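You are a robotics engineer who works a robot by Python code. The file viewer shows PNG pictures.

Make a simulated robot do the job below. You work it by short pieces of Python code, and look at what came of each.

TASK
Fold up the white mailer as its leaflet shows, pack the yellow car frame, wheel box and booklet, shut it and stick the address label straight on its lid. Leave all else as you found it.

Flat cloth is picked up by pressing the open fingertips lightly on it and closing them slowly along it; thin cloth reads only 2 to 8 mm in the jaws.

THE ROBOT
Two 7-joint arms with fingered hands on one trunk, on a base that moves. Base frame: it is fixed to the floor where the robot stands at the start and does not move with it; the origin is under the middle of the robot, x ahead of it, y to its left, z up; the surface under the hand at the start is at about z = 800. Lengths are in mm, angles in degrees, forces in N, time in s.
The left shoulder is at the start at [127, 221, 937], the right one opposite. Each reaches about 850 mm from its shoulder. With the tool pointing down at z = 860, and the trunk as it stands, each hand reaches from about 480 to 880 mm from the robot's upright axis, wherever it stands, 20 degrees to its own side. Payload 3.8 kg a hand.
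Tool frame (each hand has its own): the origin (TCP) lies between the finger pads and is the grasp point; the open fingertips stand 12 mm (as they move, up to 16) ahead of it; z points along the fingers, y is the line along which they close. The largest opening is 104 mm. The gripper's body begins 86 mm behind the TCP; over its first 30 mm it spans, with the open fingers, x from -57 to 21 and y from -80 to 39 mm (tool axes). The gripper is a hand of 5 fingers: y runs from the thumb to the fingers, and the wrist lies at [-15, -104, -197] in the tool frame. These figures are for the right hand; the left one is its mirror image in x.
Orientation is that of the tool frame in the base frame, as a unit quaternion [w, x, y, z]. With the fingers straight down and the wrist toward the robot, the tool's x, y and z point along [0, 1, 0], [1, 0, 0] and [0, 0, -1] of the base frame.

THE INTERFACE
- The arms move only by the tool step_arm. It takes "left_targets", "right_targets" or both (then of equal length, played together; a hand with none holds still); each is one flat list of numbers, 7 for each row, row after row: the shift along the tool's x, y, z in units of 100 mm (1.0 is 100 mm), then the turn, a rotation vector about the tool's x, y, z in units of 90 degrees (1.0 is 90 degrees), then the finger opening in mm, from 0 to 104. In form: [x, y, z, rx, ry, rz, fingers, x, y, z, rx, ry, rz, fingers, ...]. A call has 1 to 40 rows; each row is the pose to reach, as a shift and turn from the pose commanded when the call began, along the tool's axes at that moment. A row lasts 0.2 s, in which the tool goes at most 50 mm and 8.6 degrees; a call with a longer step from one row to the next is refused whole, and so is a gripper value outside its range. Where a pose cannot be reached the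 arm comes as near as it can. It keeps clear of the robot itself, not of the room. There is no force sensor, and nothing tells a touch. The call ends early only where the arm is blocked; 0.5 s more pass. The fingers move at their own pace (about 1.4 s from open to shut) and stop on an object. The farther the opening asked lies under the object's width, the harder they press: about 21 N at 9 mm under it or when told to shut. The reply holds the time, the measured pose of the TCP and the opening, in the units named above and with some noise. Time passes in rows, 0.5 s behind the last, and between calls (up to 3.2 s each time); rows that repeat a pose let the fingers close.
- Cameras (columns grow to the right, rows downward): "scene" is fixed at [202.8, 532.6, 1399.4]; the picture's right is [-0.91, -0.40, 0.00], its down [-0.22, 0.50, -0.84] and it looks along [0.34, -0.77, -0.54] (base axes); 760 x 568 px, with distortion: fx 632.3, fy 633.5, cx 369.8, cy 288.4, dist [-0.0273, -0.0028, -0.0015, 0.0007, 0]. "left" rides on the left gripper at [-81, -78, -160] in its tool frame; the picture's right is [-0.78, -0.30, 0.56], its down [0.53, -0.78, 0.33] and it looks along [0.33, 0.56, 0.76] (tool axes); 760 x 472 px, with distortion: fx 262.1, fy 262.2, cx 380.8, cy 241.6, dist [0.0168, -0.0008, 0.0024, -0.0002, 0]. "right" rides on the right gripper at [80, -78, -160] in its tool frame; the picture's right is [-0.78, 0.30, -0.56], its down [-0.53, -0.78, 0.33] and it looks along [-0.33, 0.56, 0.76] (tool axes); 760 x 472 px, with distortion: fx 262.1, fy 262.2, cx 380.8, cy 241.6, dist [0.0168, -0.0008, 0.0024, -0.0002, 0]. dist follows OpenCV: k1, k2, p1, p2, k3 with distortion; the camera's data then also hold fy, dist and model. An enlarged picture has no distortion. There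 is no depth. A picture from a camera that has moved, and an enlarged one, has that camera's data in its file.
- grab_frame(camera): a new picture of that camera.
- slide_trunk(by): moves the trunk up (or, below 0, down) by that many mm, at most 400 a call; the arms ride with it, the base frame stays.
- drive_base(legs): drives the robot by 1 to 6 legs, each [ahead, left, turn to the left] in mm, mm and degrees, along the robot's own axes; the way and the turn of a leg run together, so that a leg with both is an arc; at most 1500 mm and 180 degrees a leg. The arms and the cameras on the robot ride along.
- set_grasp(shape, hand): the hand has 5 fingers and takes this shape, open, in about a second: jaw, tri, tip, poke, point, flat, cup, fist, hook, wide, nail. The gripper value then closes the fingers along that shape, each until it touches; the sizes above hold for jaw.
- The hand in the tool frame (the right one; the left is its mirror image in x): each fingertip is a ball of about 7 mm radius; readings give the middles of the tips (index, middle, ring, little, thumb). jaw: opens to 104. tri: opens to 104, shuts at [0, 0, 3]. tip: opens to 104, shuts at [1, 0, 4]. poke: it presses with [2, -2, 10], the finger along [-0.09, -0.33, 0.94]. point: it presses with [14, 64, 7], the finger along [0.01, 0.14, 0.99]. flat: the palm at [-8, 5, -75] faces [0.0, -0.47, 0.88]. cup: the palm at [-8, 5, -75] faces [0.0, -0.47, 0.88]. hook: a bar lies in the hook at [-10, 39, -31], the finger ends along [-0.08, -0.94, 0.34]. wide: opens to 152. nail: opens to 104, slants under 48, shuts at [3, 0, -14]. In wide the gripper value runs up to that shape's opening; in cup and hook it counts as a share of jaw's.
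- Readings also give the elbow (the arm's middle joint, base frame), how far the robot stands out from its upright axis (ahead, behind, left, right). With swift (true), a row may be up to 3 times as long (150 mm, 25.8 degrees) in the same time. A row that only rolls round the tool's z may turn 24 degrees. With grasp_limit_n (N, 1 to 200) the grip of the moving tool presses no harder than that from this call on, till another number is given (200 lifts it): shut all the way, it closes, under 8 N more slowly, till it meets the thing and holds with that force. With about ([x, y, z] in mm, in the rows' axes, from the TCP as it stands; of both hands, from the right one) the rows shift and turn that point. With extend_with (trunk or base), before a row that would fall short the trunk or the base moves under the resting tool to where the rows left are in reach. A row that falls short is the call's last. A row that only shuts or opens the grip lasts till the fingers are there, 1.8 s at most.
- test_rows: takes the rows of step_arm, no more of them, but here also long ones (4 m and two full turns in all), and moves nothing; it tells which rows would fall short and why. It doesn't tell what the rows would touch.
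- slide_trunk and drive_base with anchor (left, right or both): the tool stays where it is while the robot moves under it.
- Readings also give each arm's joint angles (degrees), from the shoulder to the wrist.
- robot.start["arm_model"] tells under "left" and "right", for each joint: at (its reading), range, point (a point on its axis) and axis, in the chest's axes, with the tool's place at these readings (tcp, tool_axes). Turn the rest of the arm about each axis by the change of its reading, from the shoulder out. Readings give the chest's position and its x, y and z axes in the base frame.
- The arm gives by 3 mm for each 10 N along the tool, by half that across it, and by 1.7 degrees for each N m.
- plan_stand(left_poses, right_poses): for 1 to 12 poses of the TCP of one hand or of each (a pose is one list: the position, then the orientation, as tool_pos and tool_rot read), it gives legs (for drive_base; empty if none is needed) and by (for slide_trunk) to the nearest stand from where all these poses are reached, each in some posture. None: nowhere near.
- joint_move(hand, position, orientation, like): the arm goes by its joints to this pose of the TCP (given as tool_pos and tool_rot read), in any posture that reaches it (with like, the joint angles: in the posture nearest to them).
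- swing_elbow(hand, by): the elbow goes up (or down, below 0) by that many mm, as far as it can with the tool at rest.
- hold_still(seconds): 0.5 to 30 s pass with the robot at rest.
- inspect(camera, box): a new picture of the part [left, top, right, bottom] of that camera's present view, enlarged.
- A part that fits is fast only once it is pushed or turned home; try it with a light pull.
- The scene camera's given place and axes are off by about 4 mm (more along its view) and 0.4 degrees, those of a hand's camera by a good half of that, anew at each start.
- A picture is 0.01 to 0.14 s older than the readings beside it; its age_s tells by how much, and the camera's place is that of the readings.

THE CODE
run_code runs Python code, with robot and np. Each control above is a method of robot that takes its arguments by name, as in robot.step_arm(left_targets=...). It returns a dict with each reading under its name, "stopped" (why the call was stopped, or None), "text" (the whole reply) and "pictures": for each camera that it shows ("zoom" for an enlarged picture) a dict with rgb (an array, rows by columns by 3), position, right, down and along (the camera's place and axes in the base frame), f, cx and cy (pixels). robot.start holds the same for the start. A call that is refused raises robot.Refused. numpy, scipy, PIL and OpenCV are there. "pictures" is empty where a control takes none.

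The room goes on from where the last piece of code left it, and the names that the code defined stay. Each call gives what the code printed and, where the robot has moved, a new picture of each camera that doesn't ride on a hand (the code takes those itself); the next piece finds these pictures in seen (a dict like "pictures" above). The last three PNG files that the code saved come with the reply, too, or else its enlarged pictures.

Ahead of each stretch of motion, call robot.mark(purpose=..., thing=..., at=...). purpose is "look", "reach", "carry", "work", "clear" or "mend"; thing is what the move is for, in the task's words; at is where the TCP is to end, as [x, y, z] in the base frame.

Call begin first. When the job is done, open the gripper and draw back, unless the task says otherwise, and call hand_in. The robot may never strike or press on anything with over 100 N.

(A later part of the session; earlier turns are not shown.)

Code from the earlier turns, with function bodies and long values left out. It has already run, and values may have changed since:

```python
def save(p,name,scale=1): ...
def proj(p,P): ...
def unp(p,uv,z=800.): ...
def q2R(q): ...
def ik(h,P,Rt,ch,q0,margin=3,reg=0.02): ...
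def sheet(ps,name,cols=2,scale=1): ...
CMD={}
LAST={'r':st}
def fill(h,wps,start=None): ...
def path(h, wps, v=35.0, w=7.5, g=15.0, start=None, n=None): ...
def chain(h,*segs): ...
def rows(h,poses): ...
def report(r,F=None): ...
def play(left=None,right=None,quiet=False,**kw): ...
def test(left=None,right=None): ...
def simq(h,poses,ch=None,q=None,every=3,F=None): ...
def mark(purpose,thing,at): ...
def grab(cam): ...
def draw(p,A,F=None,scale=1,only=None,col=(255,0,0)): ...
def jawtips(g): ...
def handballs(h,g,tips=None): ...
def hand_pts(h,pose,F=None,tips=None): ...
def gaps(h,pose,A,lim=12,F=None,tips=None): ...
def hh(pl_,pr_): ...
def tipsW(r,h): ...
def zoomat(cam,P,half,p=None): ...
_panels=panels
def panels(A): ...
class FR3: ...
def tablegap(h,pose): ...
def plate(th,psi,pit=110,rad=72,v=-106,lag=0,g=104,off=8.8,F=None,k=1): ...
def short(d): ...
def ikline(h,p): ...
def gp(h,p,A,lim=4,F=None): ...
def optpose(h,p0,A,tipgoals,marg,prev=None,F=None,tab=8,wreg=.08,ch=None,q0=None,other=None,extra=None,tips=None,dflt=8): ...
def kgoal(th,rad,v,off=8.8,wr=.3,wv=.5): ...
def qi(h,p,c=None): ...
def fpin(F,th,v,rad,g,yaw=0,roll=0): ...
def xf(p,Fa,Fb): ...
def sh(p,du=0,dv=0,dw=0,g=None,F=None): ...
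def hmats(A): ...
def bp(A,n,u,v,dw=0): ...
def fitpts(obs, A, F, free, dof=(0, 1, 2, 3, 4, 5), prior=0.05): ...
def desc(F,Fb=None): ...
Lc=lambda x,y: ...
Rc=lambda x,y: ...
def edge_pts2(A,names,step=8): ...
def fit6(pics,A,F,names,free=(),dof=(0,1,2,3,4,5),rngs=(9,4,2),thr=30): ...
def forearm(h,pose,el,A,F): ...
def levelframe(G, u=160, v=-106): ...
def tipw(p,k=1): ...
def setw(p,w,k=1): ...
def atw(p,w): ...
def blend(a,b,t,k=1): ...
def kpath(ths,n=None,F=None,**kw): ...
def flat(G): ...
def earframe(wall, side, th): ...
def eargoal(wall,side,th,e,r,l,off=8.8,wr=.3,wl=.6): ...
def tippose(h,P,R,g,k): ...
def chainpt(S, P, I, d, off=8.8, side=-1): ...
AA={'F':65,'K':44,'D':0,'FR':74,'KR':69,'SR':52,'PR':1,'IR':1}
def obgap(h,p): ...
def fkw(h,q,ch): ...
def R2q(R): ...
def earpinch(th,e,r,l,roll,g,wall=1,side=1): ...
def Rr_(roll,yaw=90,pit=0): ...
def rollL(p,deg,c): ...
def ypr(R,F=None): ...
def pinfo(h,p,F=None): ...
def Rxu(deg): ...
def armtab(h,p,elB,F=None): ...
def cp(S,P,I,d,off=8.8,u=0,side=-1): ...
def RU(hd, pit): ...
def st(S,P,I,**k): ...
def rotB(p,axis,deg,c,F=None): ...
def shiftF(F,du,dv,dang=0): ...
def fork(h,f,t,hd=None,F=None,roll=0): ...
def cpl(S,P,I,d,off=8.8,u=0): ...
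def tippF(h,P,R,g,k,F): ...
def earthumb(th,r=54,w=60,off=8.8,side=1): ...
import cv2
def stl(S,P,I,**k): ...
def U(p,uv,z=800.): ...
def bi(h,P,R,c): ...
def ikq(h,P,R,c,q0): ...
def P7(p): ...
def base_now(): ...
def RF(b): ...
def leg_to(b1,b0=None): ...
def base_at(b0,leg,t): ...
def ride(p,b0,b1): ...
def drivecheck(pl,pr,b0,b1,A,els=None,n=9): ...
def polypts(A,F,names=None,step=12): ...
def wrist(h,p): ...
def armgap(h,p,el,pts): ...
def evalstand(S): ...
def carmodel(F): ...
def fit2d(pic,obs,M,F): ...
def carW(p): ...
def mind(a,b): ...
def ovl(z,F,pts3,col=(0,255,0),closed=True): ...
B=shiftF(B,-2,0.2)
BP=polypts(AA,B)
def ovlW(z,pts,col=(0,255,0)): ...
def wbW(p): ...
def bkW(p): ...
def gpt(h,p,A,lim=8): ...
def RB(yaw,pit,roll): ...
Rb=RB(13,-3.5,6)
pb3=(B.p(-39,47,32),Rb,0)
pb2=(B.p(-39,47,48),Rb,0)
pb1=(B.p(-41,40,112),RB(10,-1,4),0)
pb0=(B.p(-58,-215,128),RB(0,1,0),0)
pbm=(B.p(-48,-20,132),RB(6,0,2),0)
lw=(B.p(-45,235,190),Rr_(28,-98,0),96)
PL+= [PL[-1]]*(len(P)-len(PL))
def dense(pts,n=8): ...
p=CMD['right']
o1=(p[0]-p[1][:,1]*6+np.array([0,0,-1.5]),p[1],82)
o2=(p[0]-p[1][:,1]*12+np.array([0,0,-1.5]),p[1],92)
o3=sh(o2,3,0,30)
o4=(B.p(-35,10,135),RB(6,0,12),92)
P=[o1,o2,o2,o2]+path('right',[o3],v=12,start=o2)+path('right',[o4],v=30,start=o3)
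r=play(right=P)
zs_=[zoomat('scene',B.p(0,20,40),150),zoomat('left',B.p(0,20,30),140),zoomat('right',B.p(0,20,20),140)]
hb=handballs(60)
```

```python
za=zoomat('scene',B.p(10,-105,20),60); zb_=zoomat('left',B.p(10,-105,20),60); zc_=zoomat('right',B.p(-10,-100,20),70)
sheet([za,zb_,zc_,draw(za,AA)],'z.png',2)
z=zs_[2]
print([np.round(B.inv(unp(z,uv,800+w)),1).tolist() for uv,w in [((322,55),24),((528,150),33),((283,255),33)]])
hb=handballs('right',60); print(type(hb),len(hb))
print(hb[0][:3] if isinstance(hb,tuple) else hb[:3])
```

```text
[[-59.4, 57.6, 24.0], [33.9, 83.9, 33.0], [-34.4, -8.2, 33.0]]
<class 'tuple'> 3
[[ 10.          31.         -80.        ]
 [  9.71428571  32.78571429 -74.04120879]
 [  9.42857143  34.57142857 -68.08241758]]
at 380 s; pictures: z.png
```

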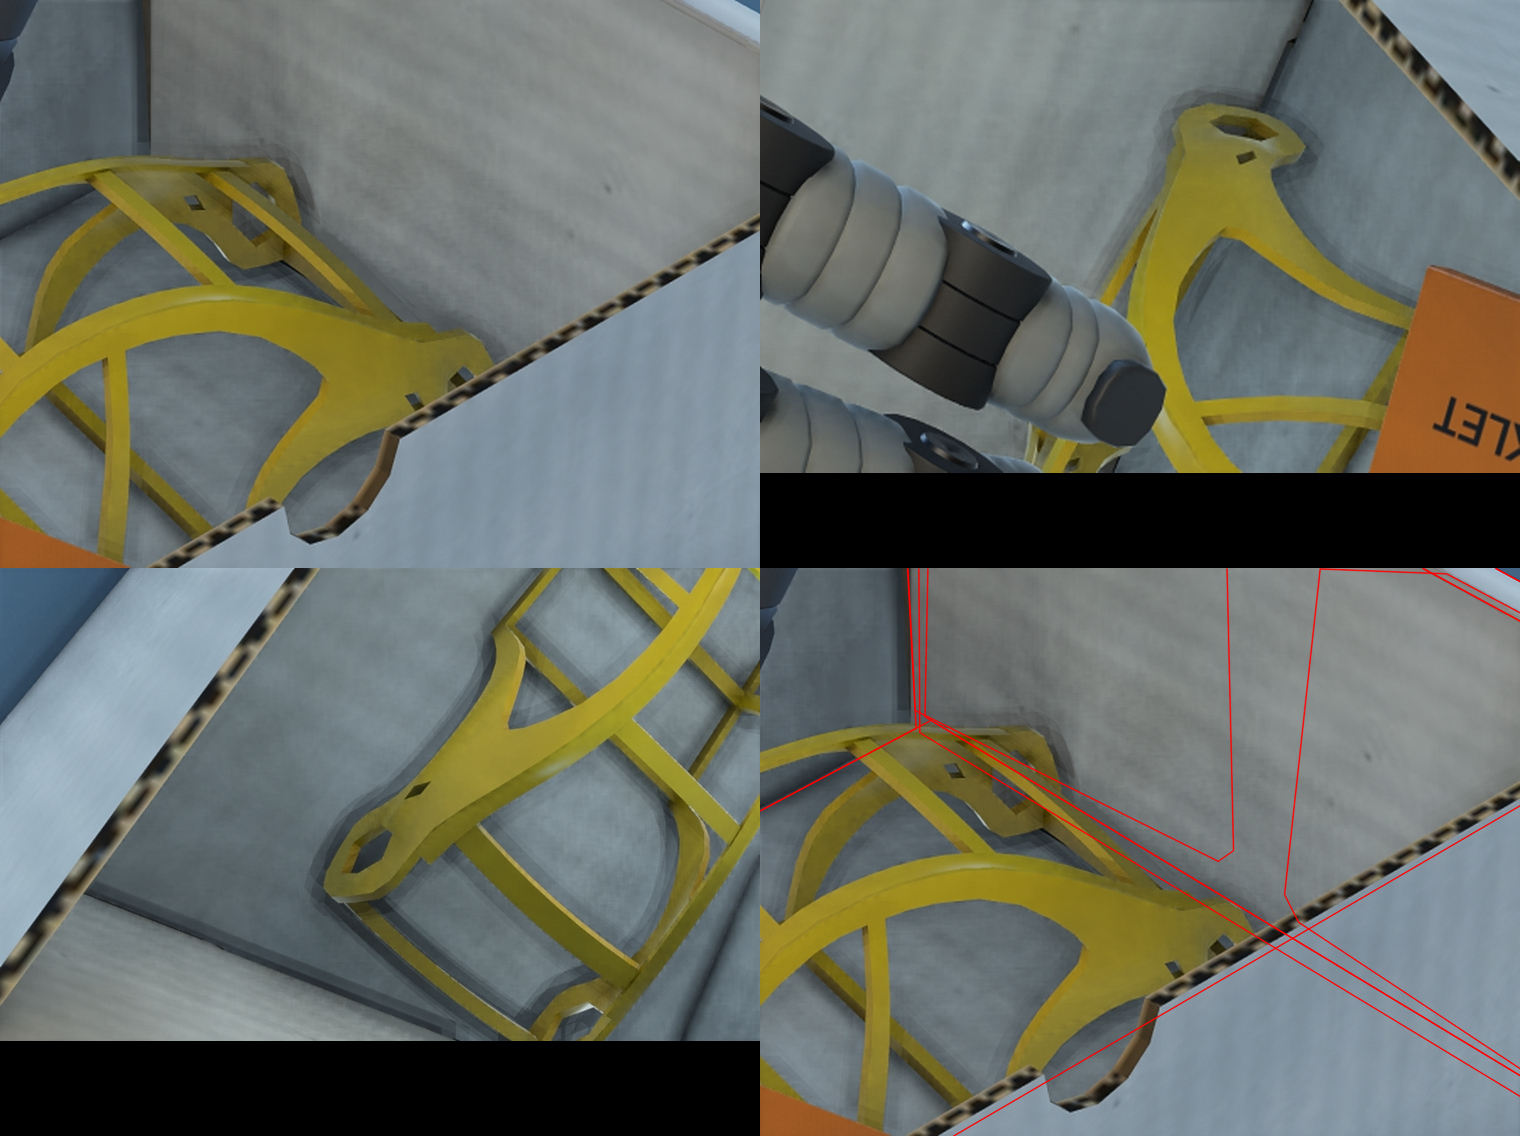

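```python
print('wall foot',[np.round(B.inv(unp(zc_,uv,803.2)),1).tolist() for uv in [(85,325),(270,395),(455,467)]])
for w in (11,15): print('tail bar',w,[np.round(B.inv(unp(zc_,uv,800+w)),1).tolist() for uv in [(330,330),(420,410),(505,470)]])
zd=zoomat('right',B.p(35,-108,15),45); 
print('scene far tail',[np.round(B.inv(unp(za,uv,800+w)),1).tolist() for uv,w in [((300,220),15),((285,170),24),((268,160),27)]])
print('scene wall foot',np.round(B.inv(unp(za,(150,170),803.2)),1),np.round(B.inv(unp(za,(300,272),803.2)),1))
save(zd,'z.png')
```

```text
wall foot [[-50.3, -115.8, 3.2], [-14.4, -115.8, 3.2], [27.8, -116.0, 3.2]]
tail bar 11 [[-14.5, -103.6, 11.0], [10.3, -109.2, 11.0], [33.6, -112.7, 11.0]]
tail bar 15 [[-16.4, -103.2, 15.0], [8.0, -108.7, 15.0], [31.0, -112.2, 15.0]]
scene far tail [[36.9, -112.7, 15.0], [39.6, -111.6, 24.0], [40.5, -108.4, 27.0]]
scene wall foot [  76.  -116.4    3.2] [  38.  -114.3    3.2]
at 380 s; pictures: z.png
```

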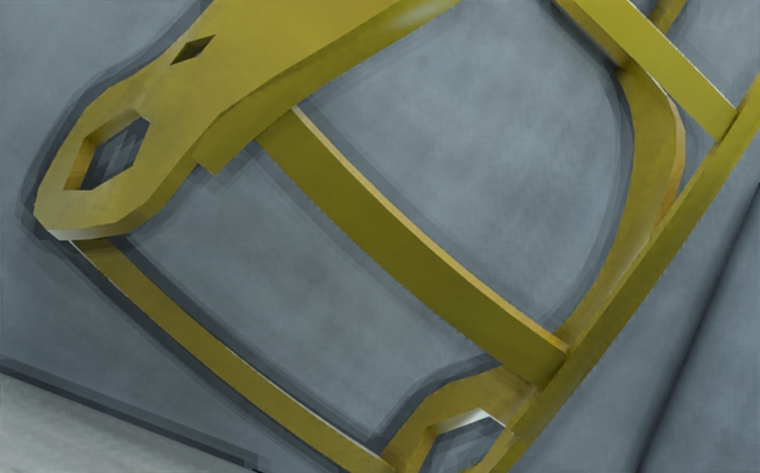

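```python
pts_,rad_,nm_=handballs('right',90)
nm_=np.array(nm_)
for k in dict.fromkeys(nm_): 
    i=np.where(nm_==k)[0]; print(k,len(i),np.round(pts_[i[[0,len(i)//3,2*len(i)//3,-1]]]).tolist(),np.round(np.array(rad_)[i[[0,len(i)//2,-1]]]).tolist())
zr=zoomat('left',CMD['right'][0]+CMD['right'][1]@np.array([0,0,-40]),110); zs=zoomat('scene',CMD['right'][0]+CMD['right'][1]@np.array([0,0,-40]),110)
_hb_jaw=handballs
SHAPE={'left':'tri','right':'tri'}
def handballs(h,g):
    P,r,n=_hb_jaw(h,g)
    if SHAPE[h]=='jaw': return P,r,n
    P=np.array(P).copy(); r=np.array(r,float).copy(); n_=np.array(n); sx=-1 if h=='left' else 1
    for k,dx in (('f0',3.0),('f1',2.0)):
        i=np.where(n_==k)[0]; P[i,0]+=sx*dx*np.linspace(0,1,len(i))
    for k,ch in (('f2',[(-27,30,-43),(-26,3,-44),(-25,-5,-63)]),('f3',[(-43,24,-54),(-40,2,-54),(-37,-5,-70)])):
        i=np.where(n_==k)[0]; C=np.array([P[i[0]]]+[np.array(c,float)*[sx,1,1] for c in ch])
        s=np.r_[0,np.cumsum(np.linalg.norm(np.diff(C,axis=0),axis=1))]; t=np.linspace(0,s[-1],len(i))
        P[i]=np.stack([np.interp(t,s,C[:,j]) for j in range(3)],1)
    return P,r,n
r_=LAST['r']; pm=(np.array(r_['right_tool_pos']),q2R(r_['right_tool_rot']))
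def drawhand(z,h,p,g):
    im=z['rgb'].copy(); P,r,n=handballs(h,g)
    for c,rr in zip(P,r):
        X=p[0]+p[1]@c; uv=np.ravel(proj(z,X)); d=np.linalg.norm(X-np.array(z['position']))
        if np.all(np.abs(uv)<3000): cv2.circle(im,(int(uv[0]),int(uv[1])),int(rr*z['f']/d),(255,0,0),1)
    return dict(z,rgb=im)
sheet([zs,zr,drawhand(zs,'right',pm,92),drawhand(zr,'right',pm,92)],'z.png',2)
```

```text
f0 15 [[10.0, 31.0, -80.0], [9.0, 43.0, -50.0], [7.0, 49.0, -25.0], [6.0, 52.0, 3.0]] [9.0, 9.0, 8.0]
f1 17 [[-11.0, 31.0, -80.0], [-11.0, 49.0, -54.0], [-11.0, 57.0, -26.0], [-11.0, 52.0, 4.0]] [9.0, 9.0, 8.0]
f2 15 [[-30.0, 31.0, -80.0], [-29.0, 48.0, -51.0], [-29.0, 55.0, -27.0], [-28.0, 53.0, 0.0]] [9.0, 9.0, 8.0]
f3 12 [[-48.0, 31.0, -80.0], [-46.0, 45.0, -55.0], [-44.0, 49.0, -37.0], [-43.0, 51.0, -18.0]] [9.0, 8.0, 8.0]
th 18 [[5.0, -27.0, -95.0], [4.0, -35.0, -60.0], [2.0, -44.0, -29.0], [0.0, -53.0, 2.0]] [14.0, 8.0, 8.0]
palm 45 [[8.0, 28.0, -84.0], [-17.0, 28.0, -84.0], [-43.0, 28.0, -84.0], [-31.0, -48.0, -120.0]] [14.0, 14.0, 14.0]
wrist 15 [[-15.0, -60.0, -138.0], [-15.0, -78.0, -163.0], [-15.0, -97.0, -187.0], [-15.0, -104.0, -197.0]] [32.0, 32.0, 52.0]
cam 13 [[20.0, -72.0, -155.0], [44.0, -74.0, -157.0], [68.0, -77.0, -159.0], [84.0, -84.0, -168.0]] [8.0, 8.0, 20.0]
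at 380 s; pictures: z.png
```

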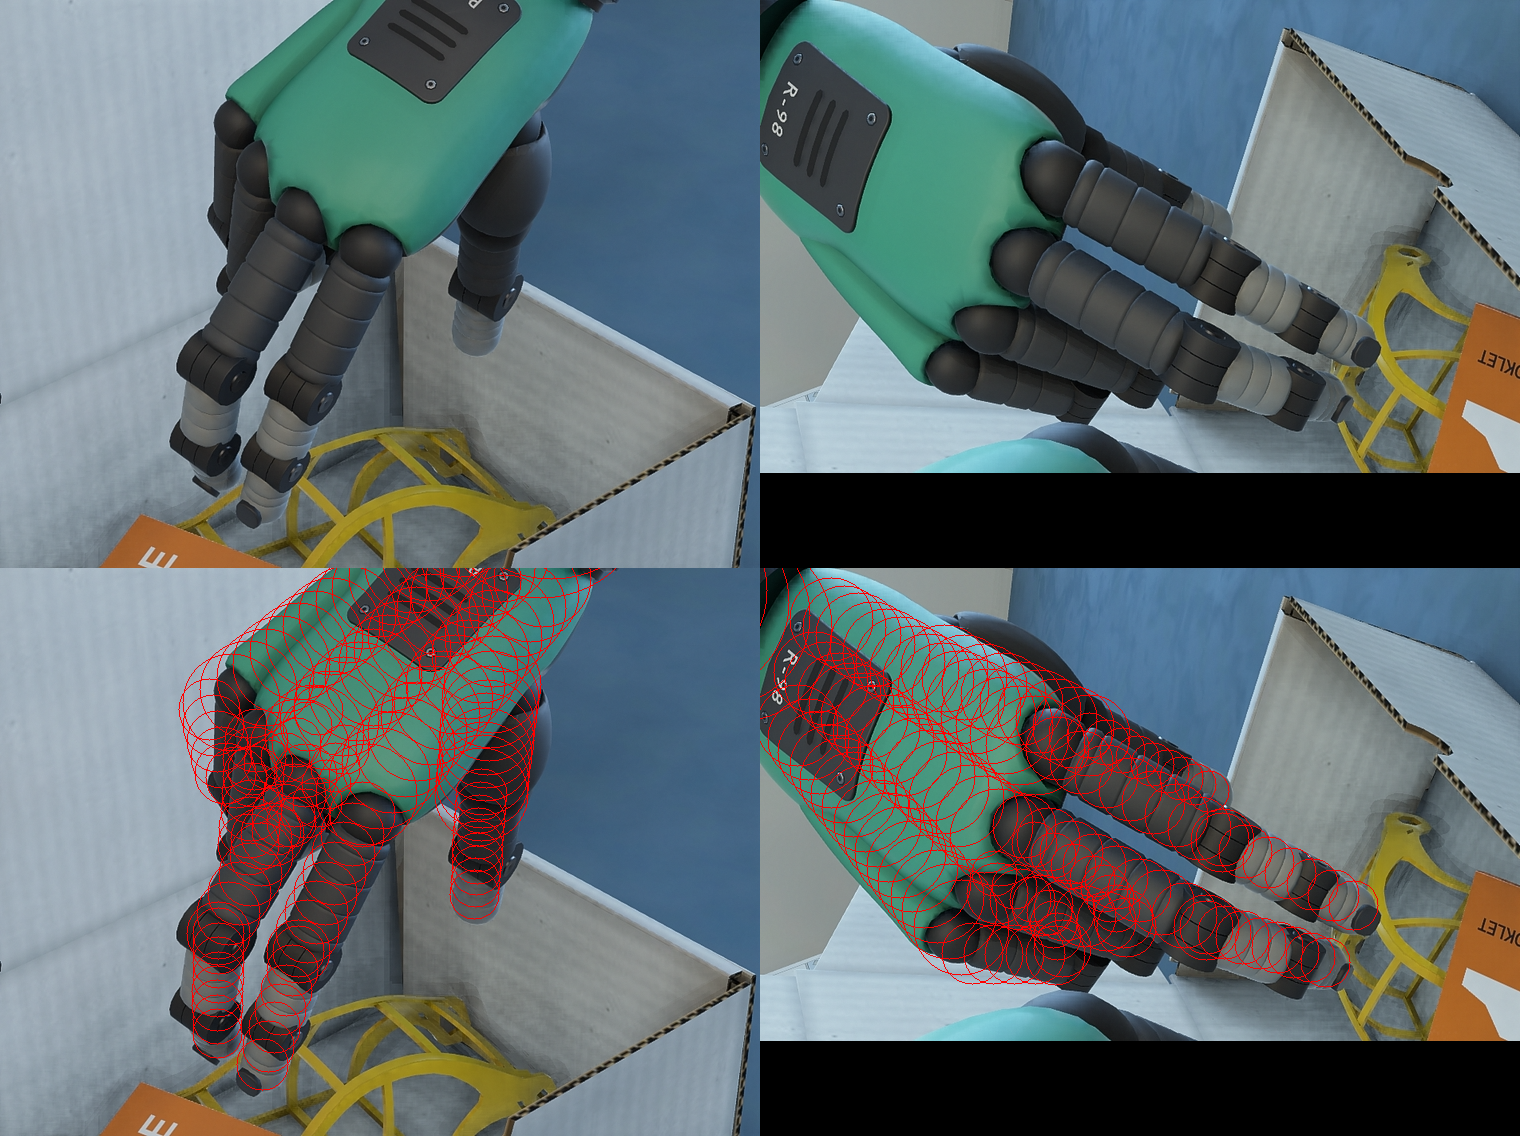

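```python
pics=[zoomat('scene',B.p(0,0,150),300),grab('right'),grab('left')]
A=dict(AA);A.update(WL=0,WR=0,T=0,D=0)
G,An=fit6(pics,A,B,['F','WL','WR','T'],('F','K','D'),dof=(0,1,5),rngs=(10,5,2))
print(desc(G,B),{k:round(float(v),1) for k,v in An.items() if k in('F','K','D')})
sheet([draw(p,An,G) for p in pics],'z.png',2)
print(np.round(panels(An)['T'],1).tolist()); print(np.round(panels(An)['WL'],1).tolist()); print(np.round(panels(An)['D'],1).tolist())
```

```text
fit6 n [72, 28, 50] med 0.37 [ -9.1  -0.5  -0.    7.1 -11.5  13.2] {'F': 94.1, 'K': 73.5, 'D': 13.2}
origin [-9.1 -0.5  0. ] rot(u,v,w) [ 0.  0. -0.]
None {'F': 94.1, 'K': 73.5, 'D': 13.2}
[[113.3, -107.9, 241.6], [116.8, -107.9, 302.7], [117.6, -101.4, 316.8], [118.0, -87.3, 322.8], [118.0, 87.3, 322.8], [117.6, 101.4, 316.8], [116.8, 107.9, 302.7], [113.3, 107.9, 241.6]]
[[104.5, 113.5, 89.2], [112.9, 113.5, 234.6], [111.3, 191.8, 207.5], [108.3, 191.8, 154.4], [106.5, 170.7, 123.3], [105.4, 150.6, 104.3], [104.7, 131.5, 93.3]]
[[104.3, -113.5, 86.2], [113.3, -113.5, 241.6], [113.3, 113.5, 241.6], [104.3, 113.5, 86.2]]
at 380 s; pictures: z.png
```

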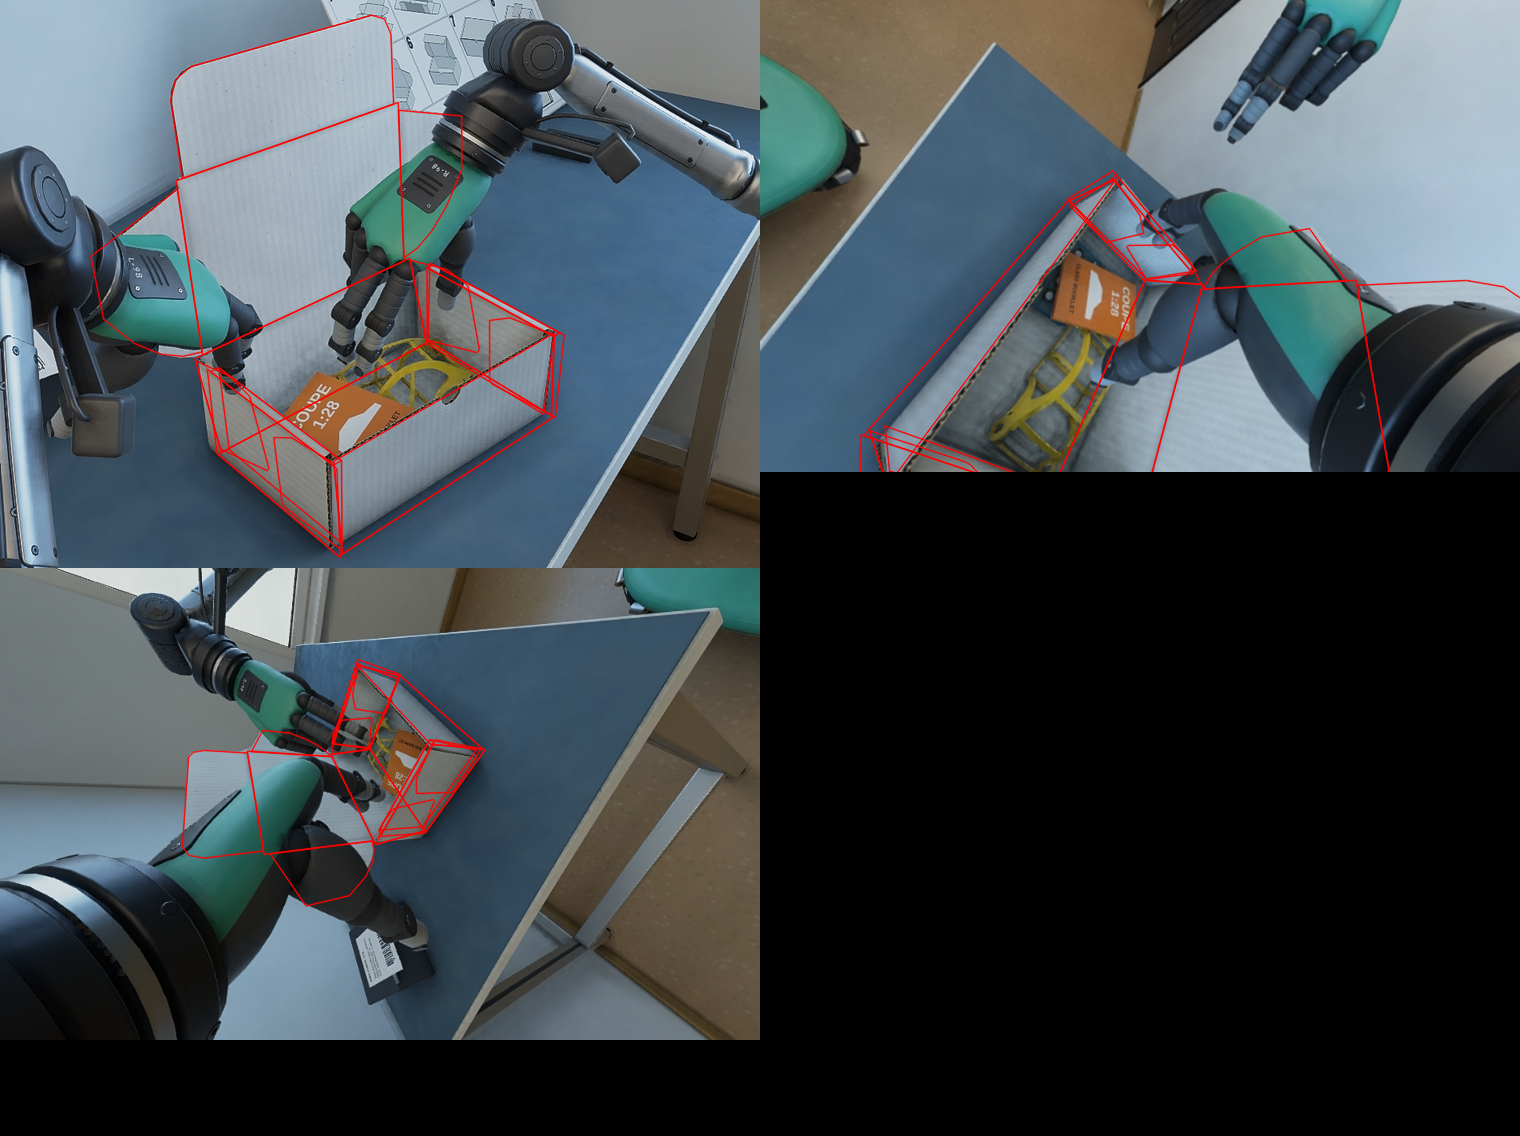

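```python
import inspect as _insp
print(AA)
print(B.__dict__)
ps=[grab('scene'),grab('left'),grab('right')]
sheet(ps,'now.png',2)
```

```text
{'F': 87, 'K': 85, 'D': 0, 'FR': 90, 'KR': 90, 'SR': 90, 'PR': 90, 'IR': 90, 'FL': 90, 'KL': 90, 'SL': 90, 'PL': 90, 'IL': 90}
{'O': array([ 501.66792855, -134.88488696,  800.        ]), 'ang': np.float64(-23.875397146963774), 'R': array([[ 0.91442784,  0.40474897,  0.        ],
       [-0.40474897,  0.91442784,  0.        ],
       [ 0.        ,  0.        ,  1.        ]])}
at 380 s; pictures: now.png
```

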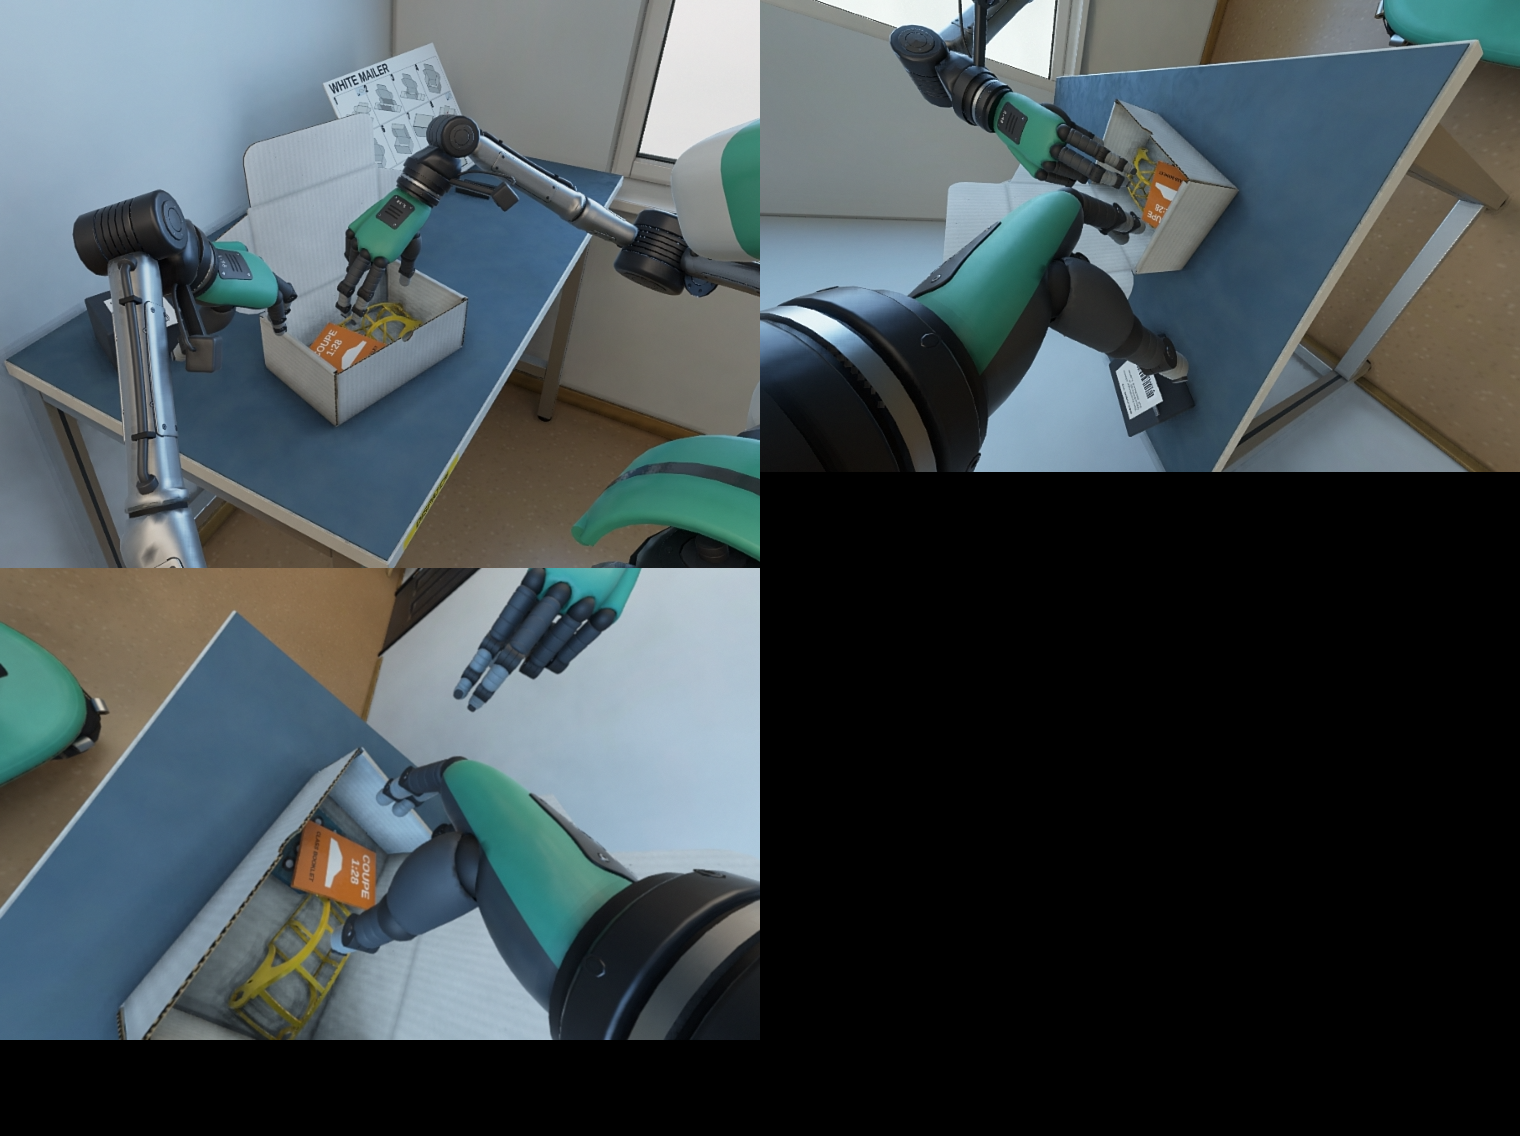

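```python
import dis
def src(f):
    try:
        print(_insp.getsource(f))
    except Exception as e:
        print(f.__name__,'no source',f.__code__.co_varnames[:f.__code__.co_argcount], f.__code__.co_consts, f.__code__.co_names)
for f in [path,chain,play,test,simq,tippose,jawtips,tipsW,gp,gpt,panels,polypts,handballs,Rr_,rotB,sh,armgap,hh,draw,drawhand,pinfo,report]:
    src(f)
P=panels(AA)
print(type(P))
for k in (P if isinstance(P,dict) else []):
    print(k, P[k] if k in('D','T','WL','WR') else '')
print(LAST['r'].keys())
```

```text
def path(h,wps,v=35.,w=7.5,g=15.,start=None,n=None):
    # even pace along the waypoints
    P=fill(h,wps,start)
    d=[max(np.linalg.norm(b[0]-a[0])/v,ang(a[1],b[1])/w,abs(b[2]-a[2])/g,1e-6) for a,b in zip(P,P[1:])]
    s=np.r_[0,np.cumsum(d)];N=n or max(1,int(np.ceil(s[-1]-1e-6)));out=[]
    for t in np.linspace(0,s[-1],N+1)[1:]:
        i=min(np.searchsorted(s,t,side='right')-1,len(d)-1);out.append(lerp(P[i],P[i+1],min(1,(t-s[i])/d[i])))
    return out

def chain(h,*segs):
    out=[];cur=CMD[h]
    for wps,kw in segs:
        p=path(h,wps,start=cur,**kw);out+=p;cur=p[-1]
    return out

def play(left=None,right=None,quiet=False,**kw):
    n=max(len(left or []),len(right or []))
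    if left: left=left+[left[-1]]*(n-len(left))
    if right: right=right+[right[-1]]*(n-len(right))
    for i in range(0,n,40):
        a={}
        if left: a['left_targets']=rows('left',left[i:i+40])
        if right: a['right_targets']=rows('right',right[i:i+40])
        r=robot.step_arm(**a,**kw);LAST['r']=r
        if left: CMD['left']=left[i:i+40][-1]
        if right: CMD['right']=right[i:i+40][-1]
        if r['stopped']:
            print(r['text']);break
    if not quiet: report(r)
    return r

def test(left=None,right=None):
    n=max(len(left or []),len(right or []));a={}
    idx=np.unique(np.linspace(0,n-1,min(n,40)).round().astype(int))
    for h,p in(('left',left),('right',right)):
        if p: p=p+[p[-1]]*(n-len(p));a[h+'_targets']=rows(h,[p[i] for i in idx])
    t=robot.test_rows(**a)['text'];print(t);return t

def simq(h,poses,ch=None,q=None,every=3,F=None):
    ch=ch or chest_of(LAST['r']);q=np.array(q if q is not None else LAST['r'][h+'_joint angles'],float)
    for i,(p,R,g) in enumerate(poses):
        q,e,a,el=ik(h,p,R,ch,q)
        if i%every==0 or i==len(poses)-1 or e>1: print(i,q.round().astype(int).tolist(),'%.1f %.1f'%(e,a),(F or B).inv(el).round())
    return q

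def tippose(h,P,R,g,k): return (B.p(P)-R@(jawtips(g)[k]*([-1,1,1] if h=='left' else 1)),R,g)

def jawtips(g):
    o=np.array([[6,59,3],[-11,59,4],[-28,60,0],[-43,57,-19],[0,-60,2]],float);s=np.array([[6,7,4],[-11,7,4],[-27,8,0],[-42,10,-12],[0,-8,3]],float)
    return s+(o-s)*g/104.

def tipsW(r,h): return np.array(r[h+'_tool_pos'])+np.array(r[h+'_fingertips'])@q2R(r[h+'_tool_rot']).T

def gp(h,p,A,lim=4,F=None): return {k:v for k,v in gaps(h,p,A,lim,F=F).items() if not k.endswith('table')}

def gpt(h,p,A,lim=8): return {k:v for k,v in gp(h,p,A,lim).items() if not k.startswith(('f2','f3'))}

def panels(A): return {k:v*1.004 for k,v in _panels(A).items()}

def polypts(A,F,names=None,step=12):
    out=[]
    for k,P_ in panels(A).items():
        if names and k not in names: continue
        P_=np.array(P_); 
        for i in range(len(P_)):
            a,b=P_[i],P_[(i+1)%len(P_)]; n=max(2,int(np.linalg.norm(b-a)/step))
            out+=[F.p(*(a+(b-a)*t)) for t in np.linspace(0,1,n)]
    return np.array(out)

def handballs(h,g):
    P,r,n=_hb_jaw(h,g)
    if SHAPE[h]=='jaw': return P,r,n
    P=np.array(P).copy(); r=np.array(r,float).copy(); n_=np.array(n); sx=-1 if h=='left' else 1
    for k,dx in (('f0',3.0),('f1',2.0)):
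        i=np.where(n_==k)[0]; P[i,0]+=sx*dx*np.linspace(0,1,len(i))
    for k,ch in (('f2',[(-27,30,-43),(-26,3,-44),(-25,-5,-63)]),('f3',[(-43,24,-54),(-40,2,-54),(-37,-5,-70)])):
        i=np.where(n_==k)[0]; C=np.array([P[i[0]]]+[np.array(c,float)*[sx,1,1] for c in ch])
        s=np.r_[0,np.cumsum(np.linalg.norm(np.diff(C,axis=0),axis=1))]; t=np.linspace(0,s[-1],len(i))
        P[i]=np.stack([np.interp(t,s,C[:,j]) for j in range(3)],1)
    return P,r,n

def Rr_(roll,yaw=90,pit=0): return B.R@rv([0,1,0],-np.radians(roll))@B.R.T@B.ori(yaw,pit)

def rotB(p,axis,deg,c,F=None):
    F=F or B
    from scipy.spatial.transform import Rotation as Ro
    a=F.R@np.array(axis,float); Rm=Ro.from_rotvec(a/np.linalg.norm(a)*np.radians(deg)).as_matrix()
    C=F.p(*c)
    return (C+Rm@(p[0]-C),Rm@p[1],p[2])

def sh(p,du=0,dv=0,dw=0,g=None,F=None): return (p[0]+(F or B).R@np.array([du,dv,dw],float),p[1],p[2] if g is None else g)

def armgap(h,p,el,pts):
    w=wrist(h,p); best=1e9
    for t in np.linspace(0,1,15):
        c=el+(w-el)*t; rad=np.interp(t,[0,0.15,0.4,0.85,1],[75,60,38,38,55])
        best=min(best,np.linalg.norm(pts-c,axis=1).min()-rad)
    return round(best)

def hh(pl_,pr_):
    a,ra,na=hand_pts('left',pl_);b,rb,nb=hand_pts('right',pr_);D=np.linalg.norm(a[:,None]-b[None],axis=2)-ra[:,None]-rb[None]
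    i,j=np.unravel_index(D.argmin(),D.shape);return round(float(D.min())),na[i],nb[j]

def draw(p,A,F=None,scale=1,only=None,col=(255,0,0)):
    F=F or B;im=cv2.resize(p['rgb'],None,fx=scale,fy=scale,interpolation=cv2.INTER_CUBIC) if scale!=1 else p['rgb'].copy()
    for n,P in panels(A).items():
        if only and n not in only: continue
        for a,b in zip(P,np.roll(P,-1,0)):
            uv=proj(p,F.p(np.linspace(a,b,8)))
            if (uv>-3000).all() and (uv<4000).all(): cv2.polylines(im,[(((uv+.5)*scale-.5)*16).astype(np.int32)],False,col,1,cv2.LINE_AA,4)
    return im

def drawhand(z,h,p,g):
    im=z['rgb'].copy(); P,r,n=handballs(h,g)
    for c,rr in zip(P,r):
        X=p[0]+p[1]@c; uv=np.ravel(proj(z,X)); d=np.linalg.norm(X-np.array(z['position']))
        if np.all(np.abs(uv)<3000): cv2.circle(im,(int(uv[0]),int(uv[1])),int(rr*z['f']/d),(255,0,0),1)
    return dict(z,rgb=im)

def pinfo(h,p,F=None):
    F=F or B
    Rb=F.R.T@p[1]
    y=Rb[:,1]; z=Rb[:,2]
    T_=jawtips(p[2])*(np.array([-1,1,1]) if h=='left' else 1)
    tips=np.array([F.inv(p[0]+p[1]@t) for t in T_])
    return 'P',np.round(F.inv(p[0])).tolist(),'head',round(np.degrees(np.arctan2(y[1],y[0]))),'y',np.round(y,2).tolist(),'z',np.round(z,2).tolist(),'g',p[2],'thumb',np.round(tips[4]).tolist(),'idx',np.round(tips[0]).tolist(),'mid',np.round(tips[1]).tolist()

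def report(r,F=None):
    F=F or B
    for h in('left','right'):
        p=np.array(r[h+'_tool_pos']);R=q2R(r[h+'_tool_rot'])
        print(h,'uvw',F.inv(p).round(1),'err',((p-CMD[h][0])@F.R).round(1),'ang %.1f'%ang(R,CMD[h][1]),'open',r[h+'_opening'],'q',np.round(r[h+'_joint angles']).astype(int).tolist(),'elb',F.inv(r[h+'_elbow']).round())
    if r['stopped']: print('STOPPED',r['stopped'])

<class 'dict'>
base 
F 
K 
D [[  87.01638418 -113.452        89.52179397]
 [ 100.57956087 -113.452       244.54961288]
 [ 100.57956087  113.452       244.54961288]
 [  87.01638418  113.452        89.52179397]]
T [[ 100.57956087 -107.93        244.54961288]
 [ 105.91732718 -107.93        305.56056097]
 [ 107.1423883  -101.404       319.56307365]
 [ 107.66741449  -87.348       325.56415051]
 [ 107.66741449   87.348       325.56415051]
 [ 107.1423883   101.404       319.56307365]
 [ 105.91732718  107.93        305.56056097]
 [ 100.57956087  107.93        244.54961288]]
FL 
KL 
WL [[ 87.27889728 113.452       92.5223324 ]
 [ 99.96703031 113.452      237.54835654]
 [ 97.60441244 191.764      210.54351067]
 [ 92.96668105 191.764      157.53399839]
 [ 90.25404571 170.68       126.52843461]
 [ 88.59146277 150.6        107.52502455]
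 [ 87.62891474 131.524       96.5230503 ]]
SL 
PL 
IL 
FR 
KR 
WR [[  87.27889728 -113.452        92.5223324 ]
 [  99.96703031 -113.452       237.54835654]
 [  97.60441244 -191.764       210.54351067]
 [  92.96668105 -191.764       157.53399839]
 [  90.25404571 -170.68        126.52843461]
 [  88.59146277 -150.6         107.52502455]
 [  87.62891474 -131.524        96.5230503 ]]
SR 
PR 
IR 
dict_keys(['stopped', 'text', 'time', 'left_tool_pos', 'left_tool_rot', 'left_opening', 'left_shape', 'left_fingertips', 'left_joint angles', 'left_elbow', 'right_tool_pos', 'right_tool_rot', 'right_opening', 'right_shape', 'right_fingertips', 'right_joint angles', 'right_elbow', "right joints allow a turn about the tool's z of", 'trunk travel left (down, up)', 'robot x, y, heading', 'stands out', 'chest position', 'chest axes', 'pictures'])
at 380 s; pictures: none, as the robot has not moved
```

```python
r=LAST['r']
for h in('left','right'):
    print(h,r[h+'_opening'],r[h+'_fingertips'],r[h+'_joint angles'])
    print(pinfo(h,CMD[h]))
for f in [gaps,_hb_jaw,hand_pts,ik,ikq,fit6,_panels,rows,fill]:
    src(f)
P=panels(AA)
for k in ['SL','PL','IL','F','K']: print(k,np.round(P[k],1).tolist())
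z=zoomat('scene',B.p(60,0,180),230)
save(draw(z,AA,B),'z.png')
```

```text
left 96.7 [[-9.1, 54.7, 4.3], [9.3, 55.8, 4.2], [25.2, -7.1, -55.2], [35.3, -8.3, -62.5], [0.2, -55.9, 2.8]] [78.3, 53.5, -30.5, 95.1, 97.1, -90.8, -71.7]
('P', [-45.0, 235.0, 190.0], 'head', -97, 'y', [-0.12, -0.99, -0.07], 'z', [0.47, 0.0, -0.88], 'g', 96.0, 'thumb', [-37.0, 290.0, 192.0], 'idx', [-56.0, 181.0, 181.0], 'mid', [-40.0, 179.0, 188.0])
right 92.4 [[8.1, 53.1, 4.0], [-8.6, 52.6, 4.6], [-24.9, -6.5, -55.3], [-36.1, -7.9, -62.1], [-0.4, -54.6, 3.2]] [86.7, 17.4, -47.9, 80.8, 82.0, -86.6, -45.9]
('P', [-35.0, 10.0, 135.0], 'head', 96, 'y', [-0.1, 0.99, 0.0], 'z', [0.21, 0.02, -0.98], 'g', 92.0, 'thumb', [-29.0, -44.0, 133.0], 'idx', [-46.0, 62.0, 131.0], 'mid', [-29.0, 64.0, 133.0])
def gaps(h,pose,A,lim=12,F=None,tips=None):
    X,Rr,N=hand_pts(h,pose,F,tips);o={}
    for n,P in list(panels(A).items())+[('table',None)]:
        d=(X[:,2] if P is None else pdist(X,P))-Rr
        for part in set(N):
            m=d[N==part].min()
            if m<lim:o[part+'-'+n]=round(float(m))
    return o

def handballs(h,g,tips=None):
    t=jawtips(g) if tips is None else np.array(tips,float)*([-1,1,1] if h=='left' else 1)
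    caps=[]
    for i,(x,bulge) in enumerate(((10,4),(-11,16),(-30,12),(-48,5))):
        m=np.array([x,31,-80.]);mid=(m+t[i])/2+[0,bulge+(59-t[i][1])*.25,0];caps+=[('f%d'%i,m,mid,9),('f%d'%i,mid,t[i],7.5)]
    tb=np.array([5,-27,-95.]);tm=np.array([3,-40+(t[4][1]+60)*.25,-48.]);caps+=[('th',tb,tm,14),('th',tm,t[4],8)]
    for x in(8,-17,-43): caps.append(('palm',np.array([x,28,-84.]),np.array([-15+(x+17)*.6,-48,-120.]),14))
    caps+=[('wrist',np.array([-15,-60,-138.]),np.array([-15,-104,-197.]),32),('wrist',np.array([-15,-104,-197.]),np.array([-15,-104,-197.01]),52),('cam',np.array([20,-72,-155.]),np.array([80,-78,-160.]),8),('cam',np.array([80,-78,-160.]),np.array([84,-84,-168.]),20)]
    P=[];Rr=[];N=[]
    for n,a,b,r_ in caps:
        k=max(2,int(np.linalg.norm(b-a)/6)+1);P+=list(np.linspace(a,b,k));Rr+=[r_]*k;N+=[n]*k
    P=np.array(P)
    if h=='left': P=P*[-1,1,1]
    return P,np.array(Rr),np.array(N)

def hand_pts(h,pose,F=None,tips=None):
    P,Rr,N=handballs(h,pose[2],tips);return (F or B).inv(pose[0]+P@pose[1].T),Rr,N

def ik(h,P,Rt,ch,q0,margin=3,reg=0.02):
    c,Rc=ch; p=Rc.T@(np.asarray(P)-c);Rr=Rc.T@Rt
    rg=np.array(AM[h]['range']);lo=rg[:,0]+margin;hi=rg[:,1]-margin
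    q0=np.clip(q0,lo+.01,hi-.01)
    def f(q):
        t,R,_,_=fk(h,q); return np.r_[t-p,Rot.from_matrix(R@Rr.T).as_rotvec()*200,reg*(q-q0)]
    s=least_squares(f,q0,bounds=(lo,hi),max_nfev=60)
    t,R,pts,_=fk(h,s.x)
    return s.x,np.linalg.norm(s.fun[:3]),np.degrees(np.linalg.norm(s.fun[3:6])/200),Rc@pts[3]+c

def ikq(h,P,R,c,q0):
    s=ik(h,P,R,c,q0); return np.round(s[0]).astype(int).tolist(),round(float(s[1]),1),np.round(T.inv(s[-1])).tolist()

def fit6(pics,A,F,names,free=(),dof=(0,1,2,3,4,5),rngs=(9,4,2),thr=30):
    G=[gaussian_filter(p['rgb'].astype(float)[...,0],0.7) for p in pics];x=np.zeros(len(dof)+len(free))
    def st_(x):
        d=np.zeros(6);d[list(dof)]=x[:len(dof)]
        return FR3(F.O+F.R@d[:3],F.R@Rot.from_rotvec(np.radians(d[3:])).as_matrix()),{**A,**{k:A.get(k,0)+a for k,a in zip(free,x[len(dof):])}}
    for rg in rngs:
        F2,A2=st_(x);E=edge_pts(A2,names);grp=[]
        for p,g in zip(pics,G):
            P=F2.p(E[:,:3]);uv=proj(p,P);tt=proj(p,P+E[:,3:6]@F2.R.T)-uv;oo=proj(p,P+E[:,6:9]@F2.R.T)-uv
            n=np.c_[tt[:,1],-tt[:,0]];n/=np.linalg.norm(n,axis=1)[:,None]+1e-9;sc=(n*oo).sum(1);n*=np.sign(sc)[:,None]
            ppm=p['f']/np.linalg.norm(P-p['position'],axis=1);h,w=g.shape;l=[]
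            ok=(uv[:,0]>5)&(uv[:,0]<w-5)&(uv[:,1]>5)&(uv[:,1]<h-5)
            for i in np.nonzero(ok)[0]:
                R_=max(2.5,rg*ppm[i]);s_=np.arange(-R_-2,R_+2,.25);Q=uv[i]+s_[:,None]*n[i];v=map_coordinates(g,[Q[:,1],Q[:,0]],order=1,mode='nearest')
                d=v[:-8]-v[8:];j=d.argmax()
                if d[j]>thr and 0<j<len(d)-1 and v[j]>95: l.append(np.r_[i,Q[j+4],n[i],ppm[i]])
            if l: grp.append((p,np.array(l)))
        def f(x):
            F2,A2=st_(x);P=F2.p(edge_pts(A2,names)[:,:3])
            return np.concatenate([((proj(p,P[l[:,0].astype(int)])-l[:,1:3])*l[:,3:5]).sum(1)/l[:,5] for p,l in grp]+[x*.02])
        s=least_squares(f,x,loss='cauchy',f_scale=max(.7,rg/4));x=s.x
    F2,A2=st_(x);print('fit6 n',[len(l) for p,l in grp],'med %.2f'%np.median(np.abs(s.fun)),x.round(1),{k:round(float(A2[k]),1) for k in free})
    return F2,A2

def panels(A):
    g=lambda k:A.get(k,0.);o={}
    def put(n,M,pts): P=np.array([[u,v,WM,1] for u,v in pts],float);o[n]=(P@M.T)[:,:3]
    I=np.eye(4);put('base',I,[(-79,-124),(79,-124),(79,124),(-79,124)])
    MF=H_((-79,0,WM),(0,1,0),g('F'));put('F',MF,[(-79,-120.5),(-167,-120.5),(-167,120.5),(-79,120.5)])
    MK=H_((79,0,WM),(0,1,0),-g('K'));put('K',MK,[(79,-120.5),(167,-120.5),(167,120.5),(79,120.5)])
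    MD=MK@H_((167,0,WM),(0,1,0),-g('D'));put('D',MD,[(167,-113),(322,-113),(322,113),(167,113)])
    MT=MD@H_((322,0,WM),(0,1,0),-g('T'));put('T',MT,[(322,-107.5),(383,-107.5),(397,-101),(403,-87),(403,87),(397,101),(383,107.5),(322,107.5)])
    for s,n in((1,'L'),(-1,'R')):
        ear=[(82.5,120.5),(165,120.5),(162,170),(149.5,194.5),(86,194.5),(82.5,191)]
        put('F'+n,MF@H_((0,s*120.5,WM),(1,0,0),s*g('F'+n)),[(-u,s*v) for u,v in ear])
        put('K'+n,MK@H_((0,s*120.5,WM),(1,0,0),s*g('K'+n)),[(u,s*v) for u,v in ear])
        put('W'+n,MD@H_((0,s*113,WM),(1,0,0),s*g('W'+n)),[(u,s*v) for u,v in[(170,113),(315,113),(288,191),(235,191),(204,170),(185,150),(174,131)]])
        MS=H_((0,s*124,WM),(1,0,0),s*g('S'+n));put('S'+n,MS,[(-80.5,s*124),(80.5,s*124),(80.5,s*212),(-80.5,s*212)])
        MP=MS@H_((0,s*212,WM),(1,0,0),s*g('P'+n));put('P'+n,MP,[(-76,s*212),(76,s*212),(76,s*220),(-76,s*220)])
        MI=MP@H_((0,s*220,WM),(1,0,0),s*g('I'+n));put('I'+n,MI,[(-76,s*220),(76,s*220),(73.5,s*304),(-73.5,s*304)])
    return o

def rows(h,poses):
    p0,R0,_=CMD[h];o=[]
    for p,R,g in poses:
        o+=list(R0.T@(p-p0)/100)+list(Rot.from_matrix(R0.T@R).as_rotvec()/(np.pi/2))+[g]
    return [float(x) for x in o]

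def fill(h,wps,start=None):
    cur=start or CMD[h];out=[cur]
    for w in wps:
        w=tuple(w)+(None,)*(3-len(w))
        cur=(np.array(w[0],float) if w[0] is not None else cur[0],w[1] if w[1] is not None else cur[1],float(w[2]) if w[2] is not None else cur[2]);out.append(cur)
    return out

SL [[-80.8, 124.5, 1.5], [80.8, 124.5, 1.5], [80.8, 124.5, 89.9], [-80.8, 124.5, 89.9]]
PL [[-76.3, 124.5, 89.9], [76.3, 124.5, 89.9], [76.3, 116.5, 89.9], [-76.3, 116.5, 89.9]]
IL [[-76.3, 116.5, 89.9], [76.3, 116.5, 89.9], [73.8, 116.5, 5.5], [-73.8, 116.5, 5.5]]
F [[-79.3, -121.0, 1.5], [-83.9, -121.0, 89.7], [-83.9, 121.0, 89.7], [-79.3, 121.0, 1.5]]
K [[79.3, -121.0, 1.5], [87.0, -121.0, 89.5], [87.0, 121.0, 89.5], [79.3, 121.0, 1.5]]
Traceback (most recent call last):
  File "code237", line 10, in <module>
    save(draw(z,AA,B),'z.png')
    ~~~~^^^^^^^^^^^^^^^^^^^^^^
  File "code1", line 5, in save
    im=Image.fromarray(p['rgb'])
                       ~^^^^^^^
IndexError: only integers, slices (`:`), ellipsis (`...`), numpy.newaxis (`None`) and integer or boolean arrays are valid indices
at 380 s; pictures: 1245_zoom.png
```

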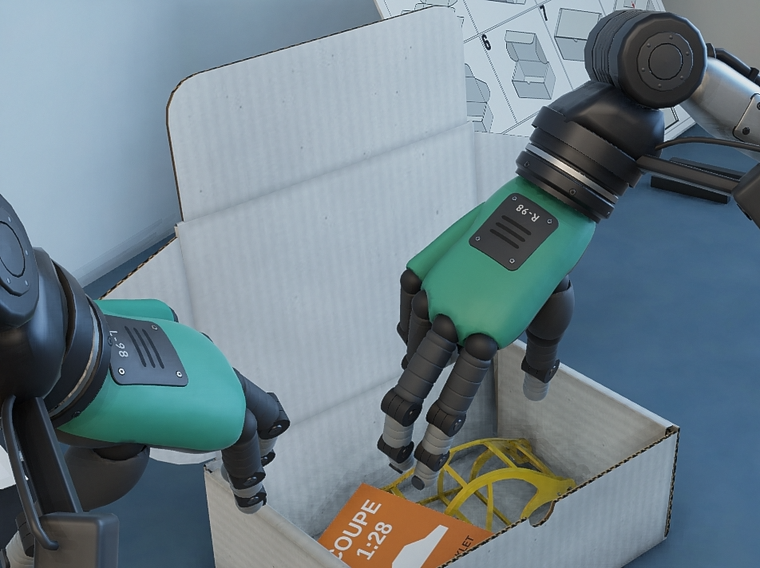

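```python
z=zoomat('scene',B.p(60,0,180),250)
zl=zoomat('left',B.p(100,100,220),170)
out=[dict(z,rgb=draw(z,AA,B,only=['D','T','WL','WR','F','K'])),dict(zl,rgb=draw(zl,AA,B,only=['D','T','WL','WR','F','K']))]
sheet(out,'z.png',2)
```

```text
at 380 s; pictures: z.png
```

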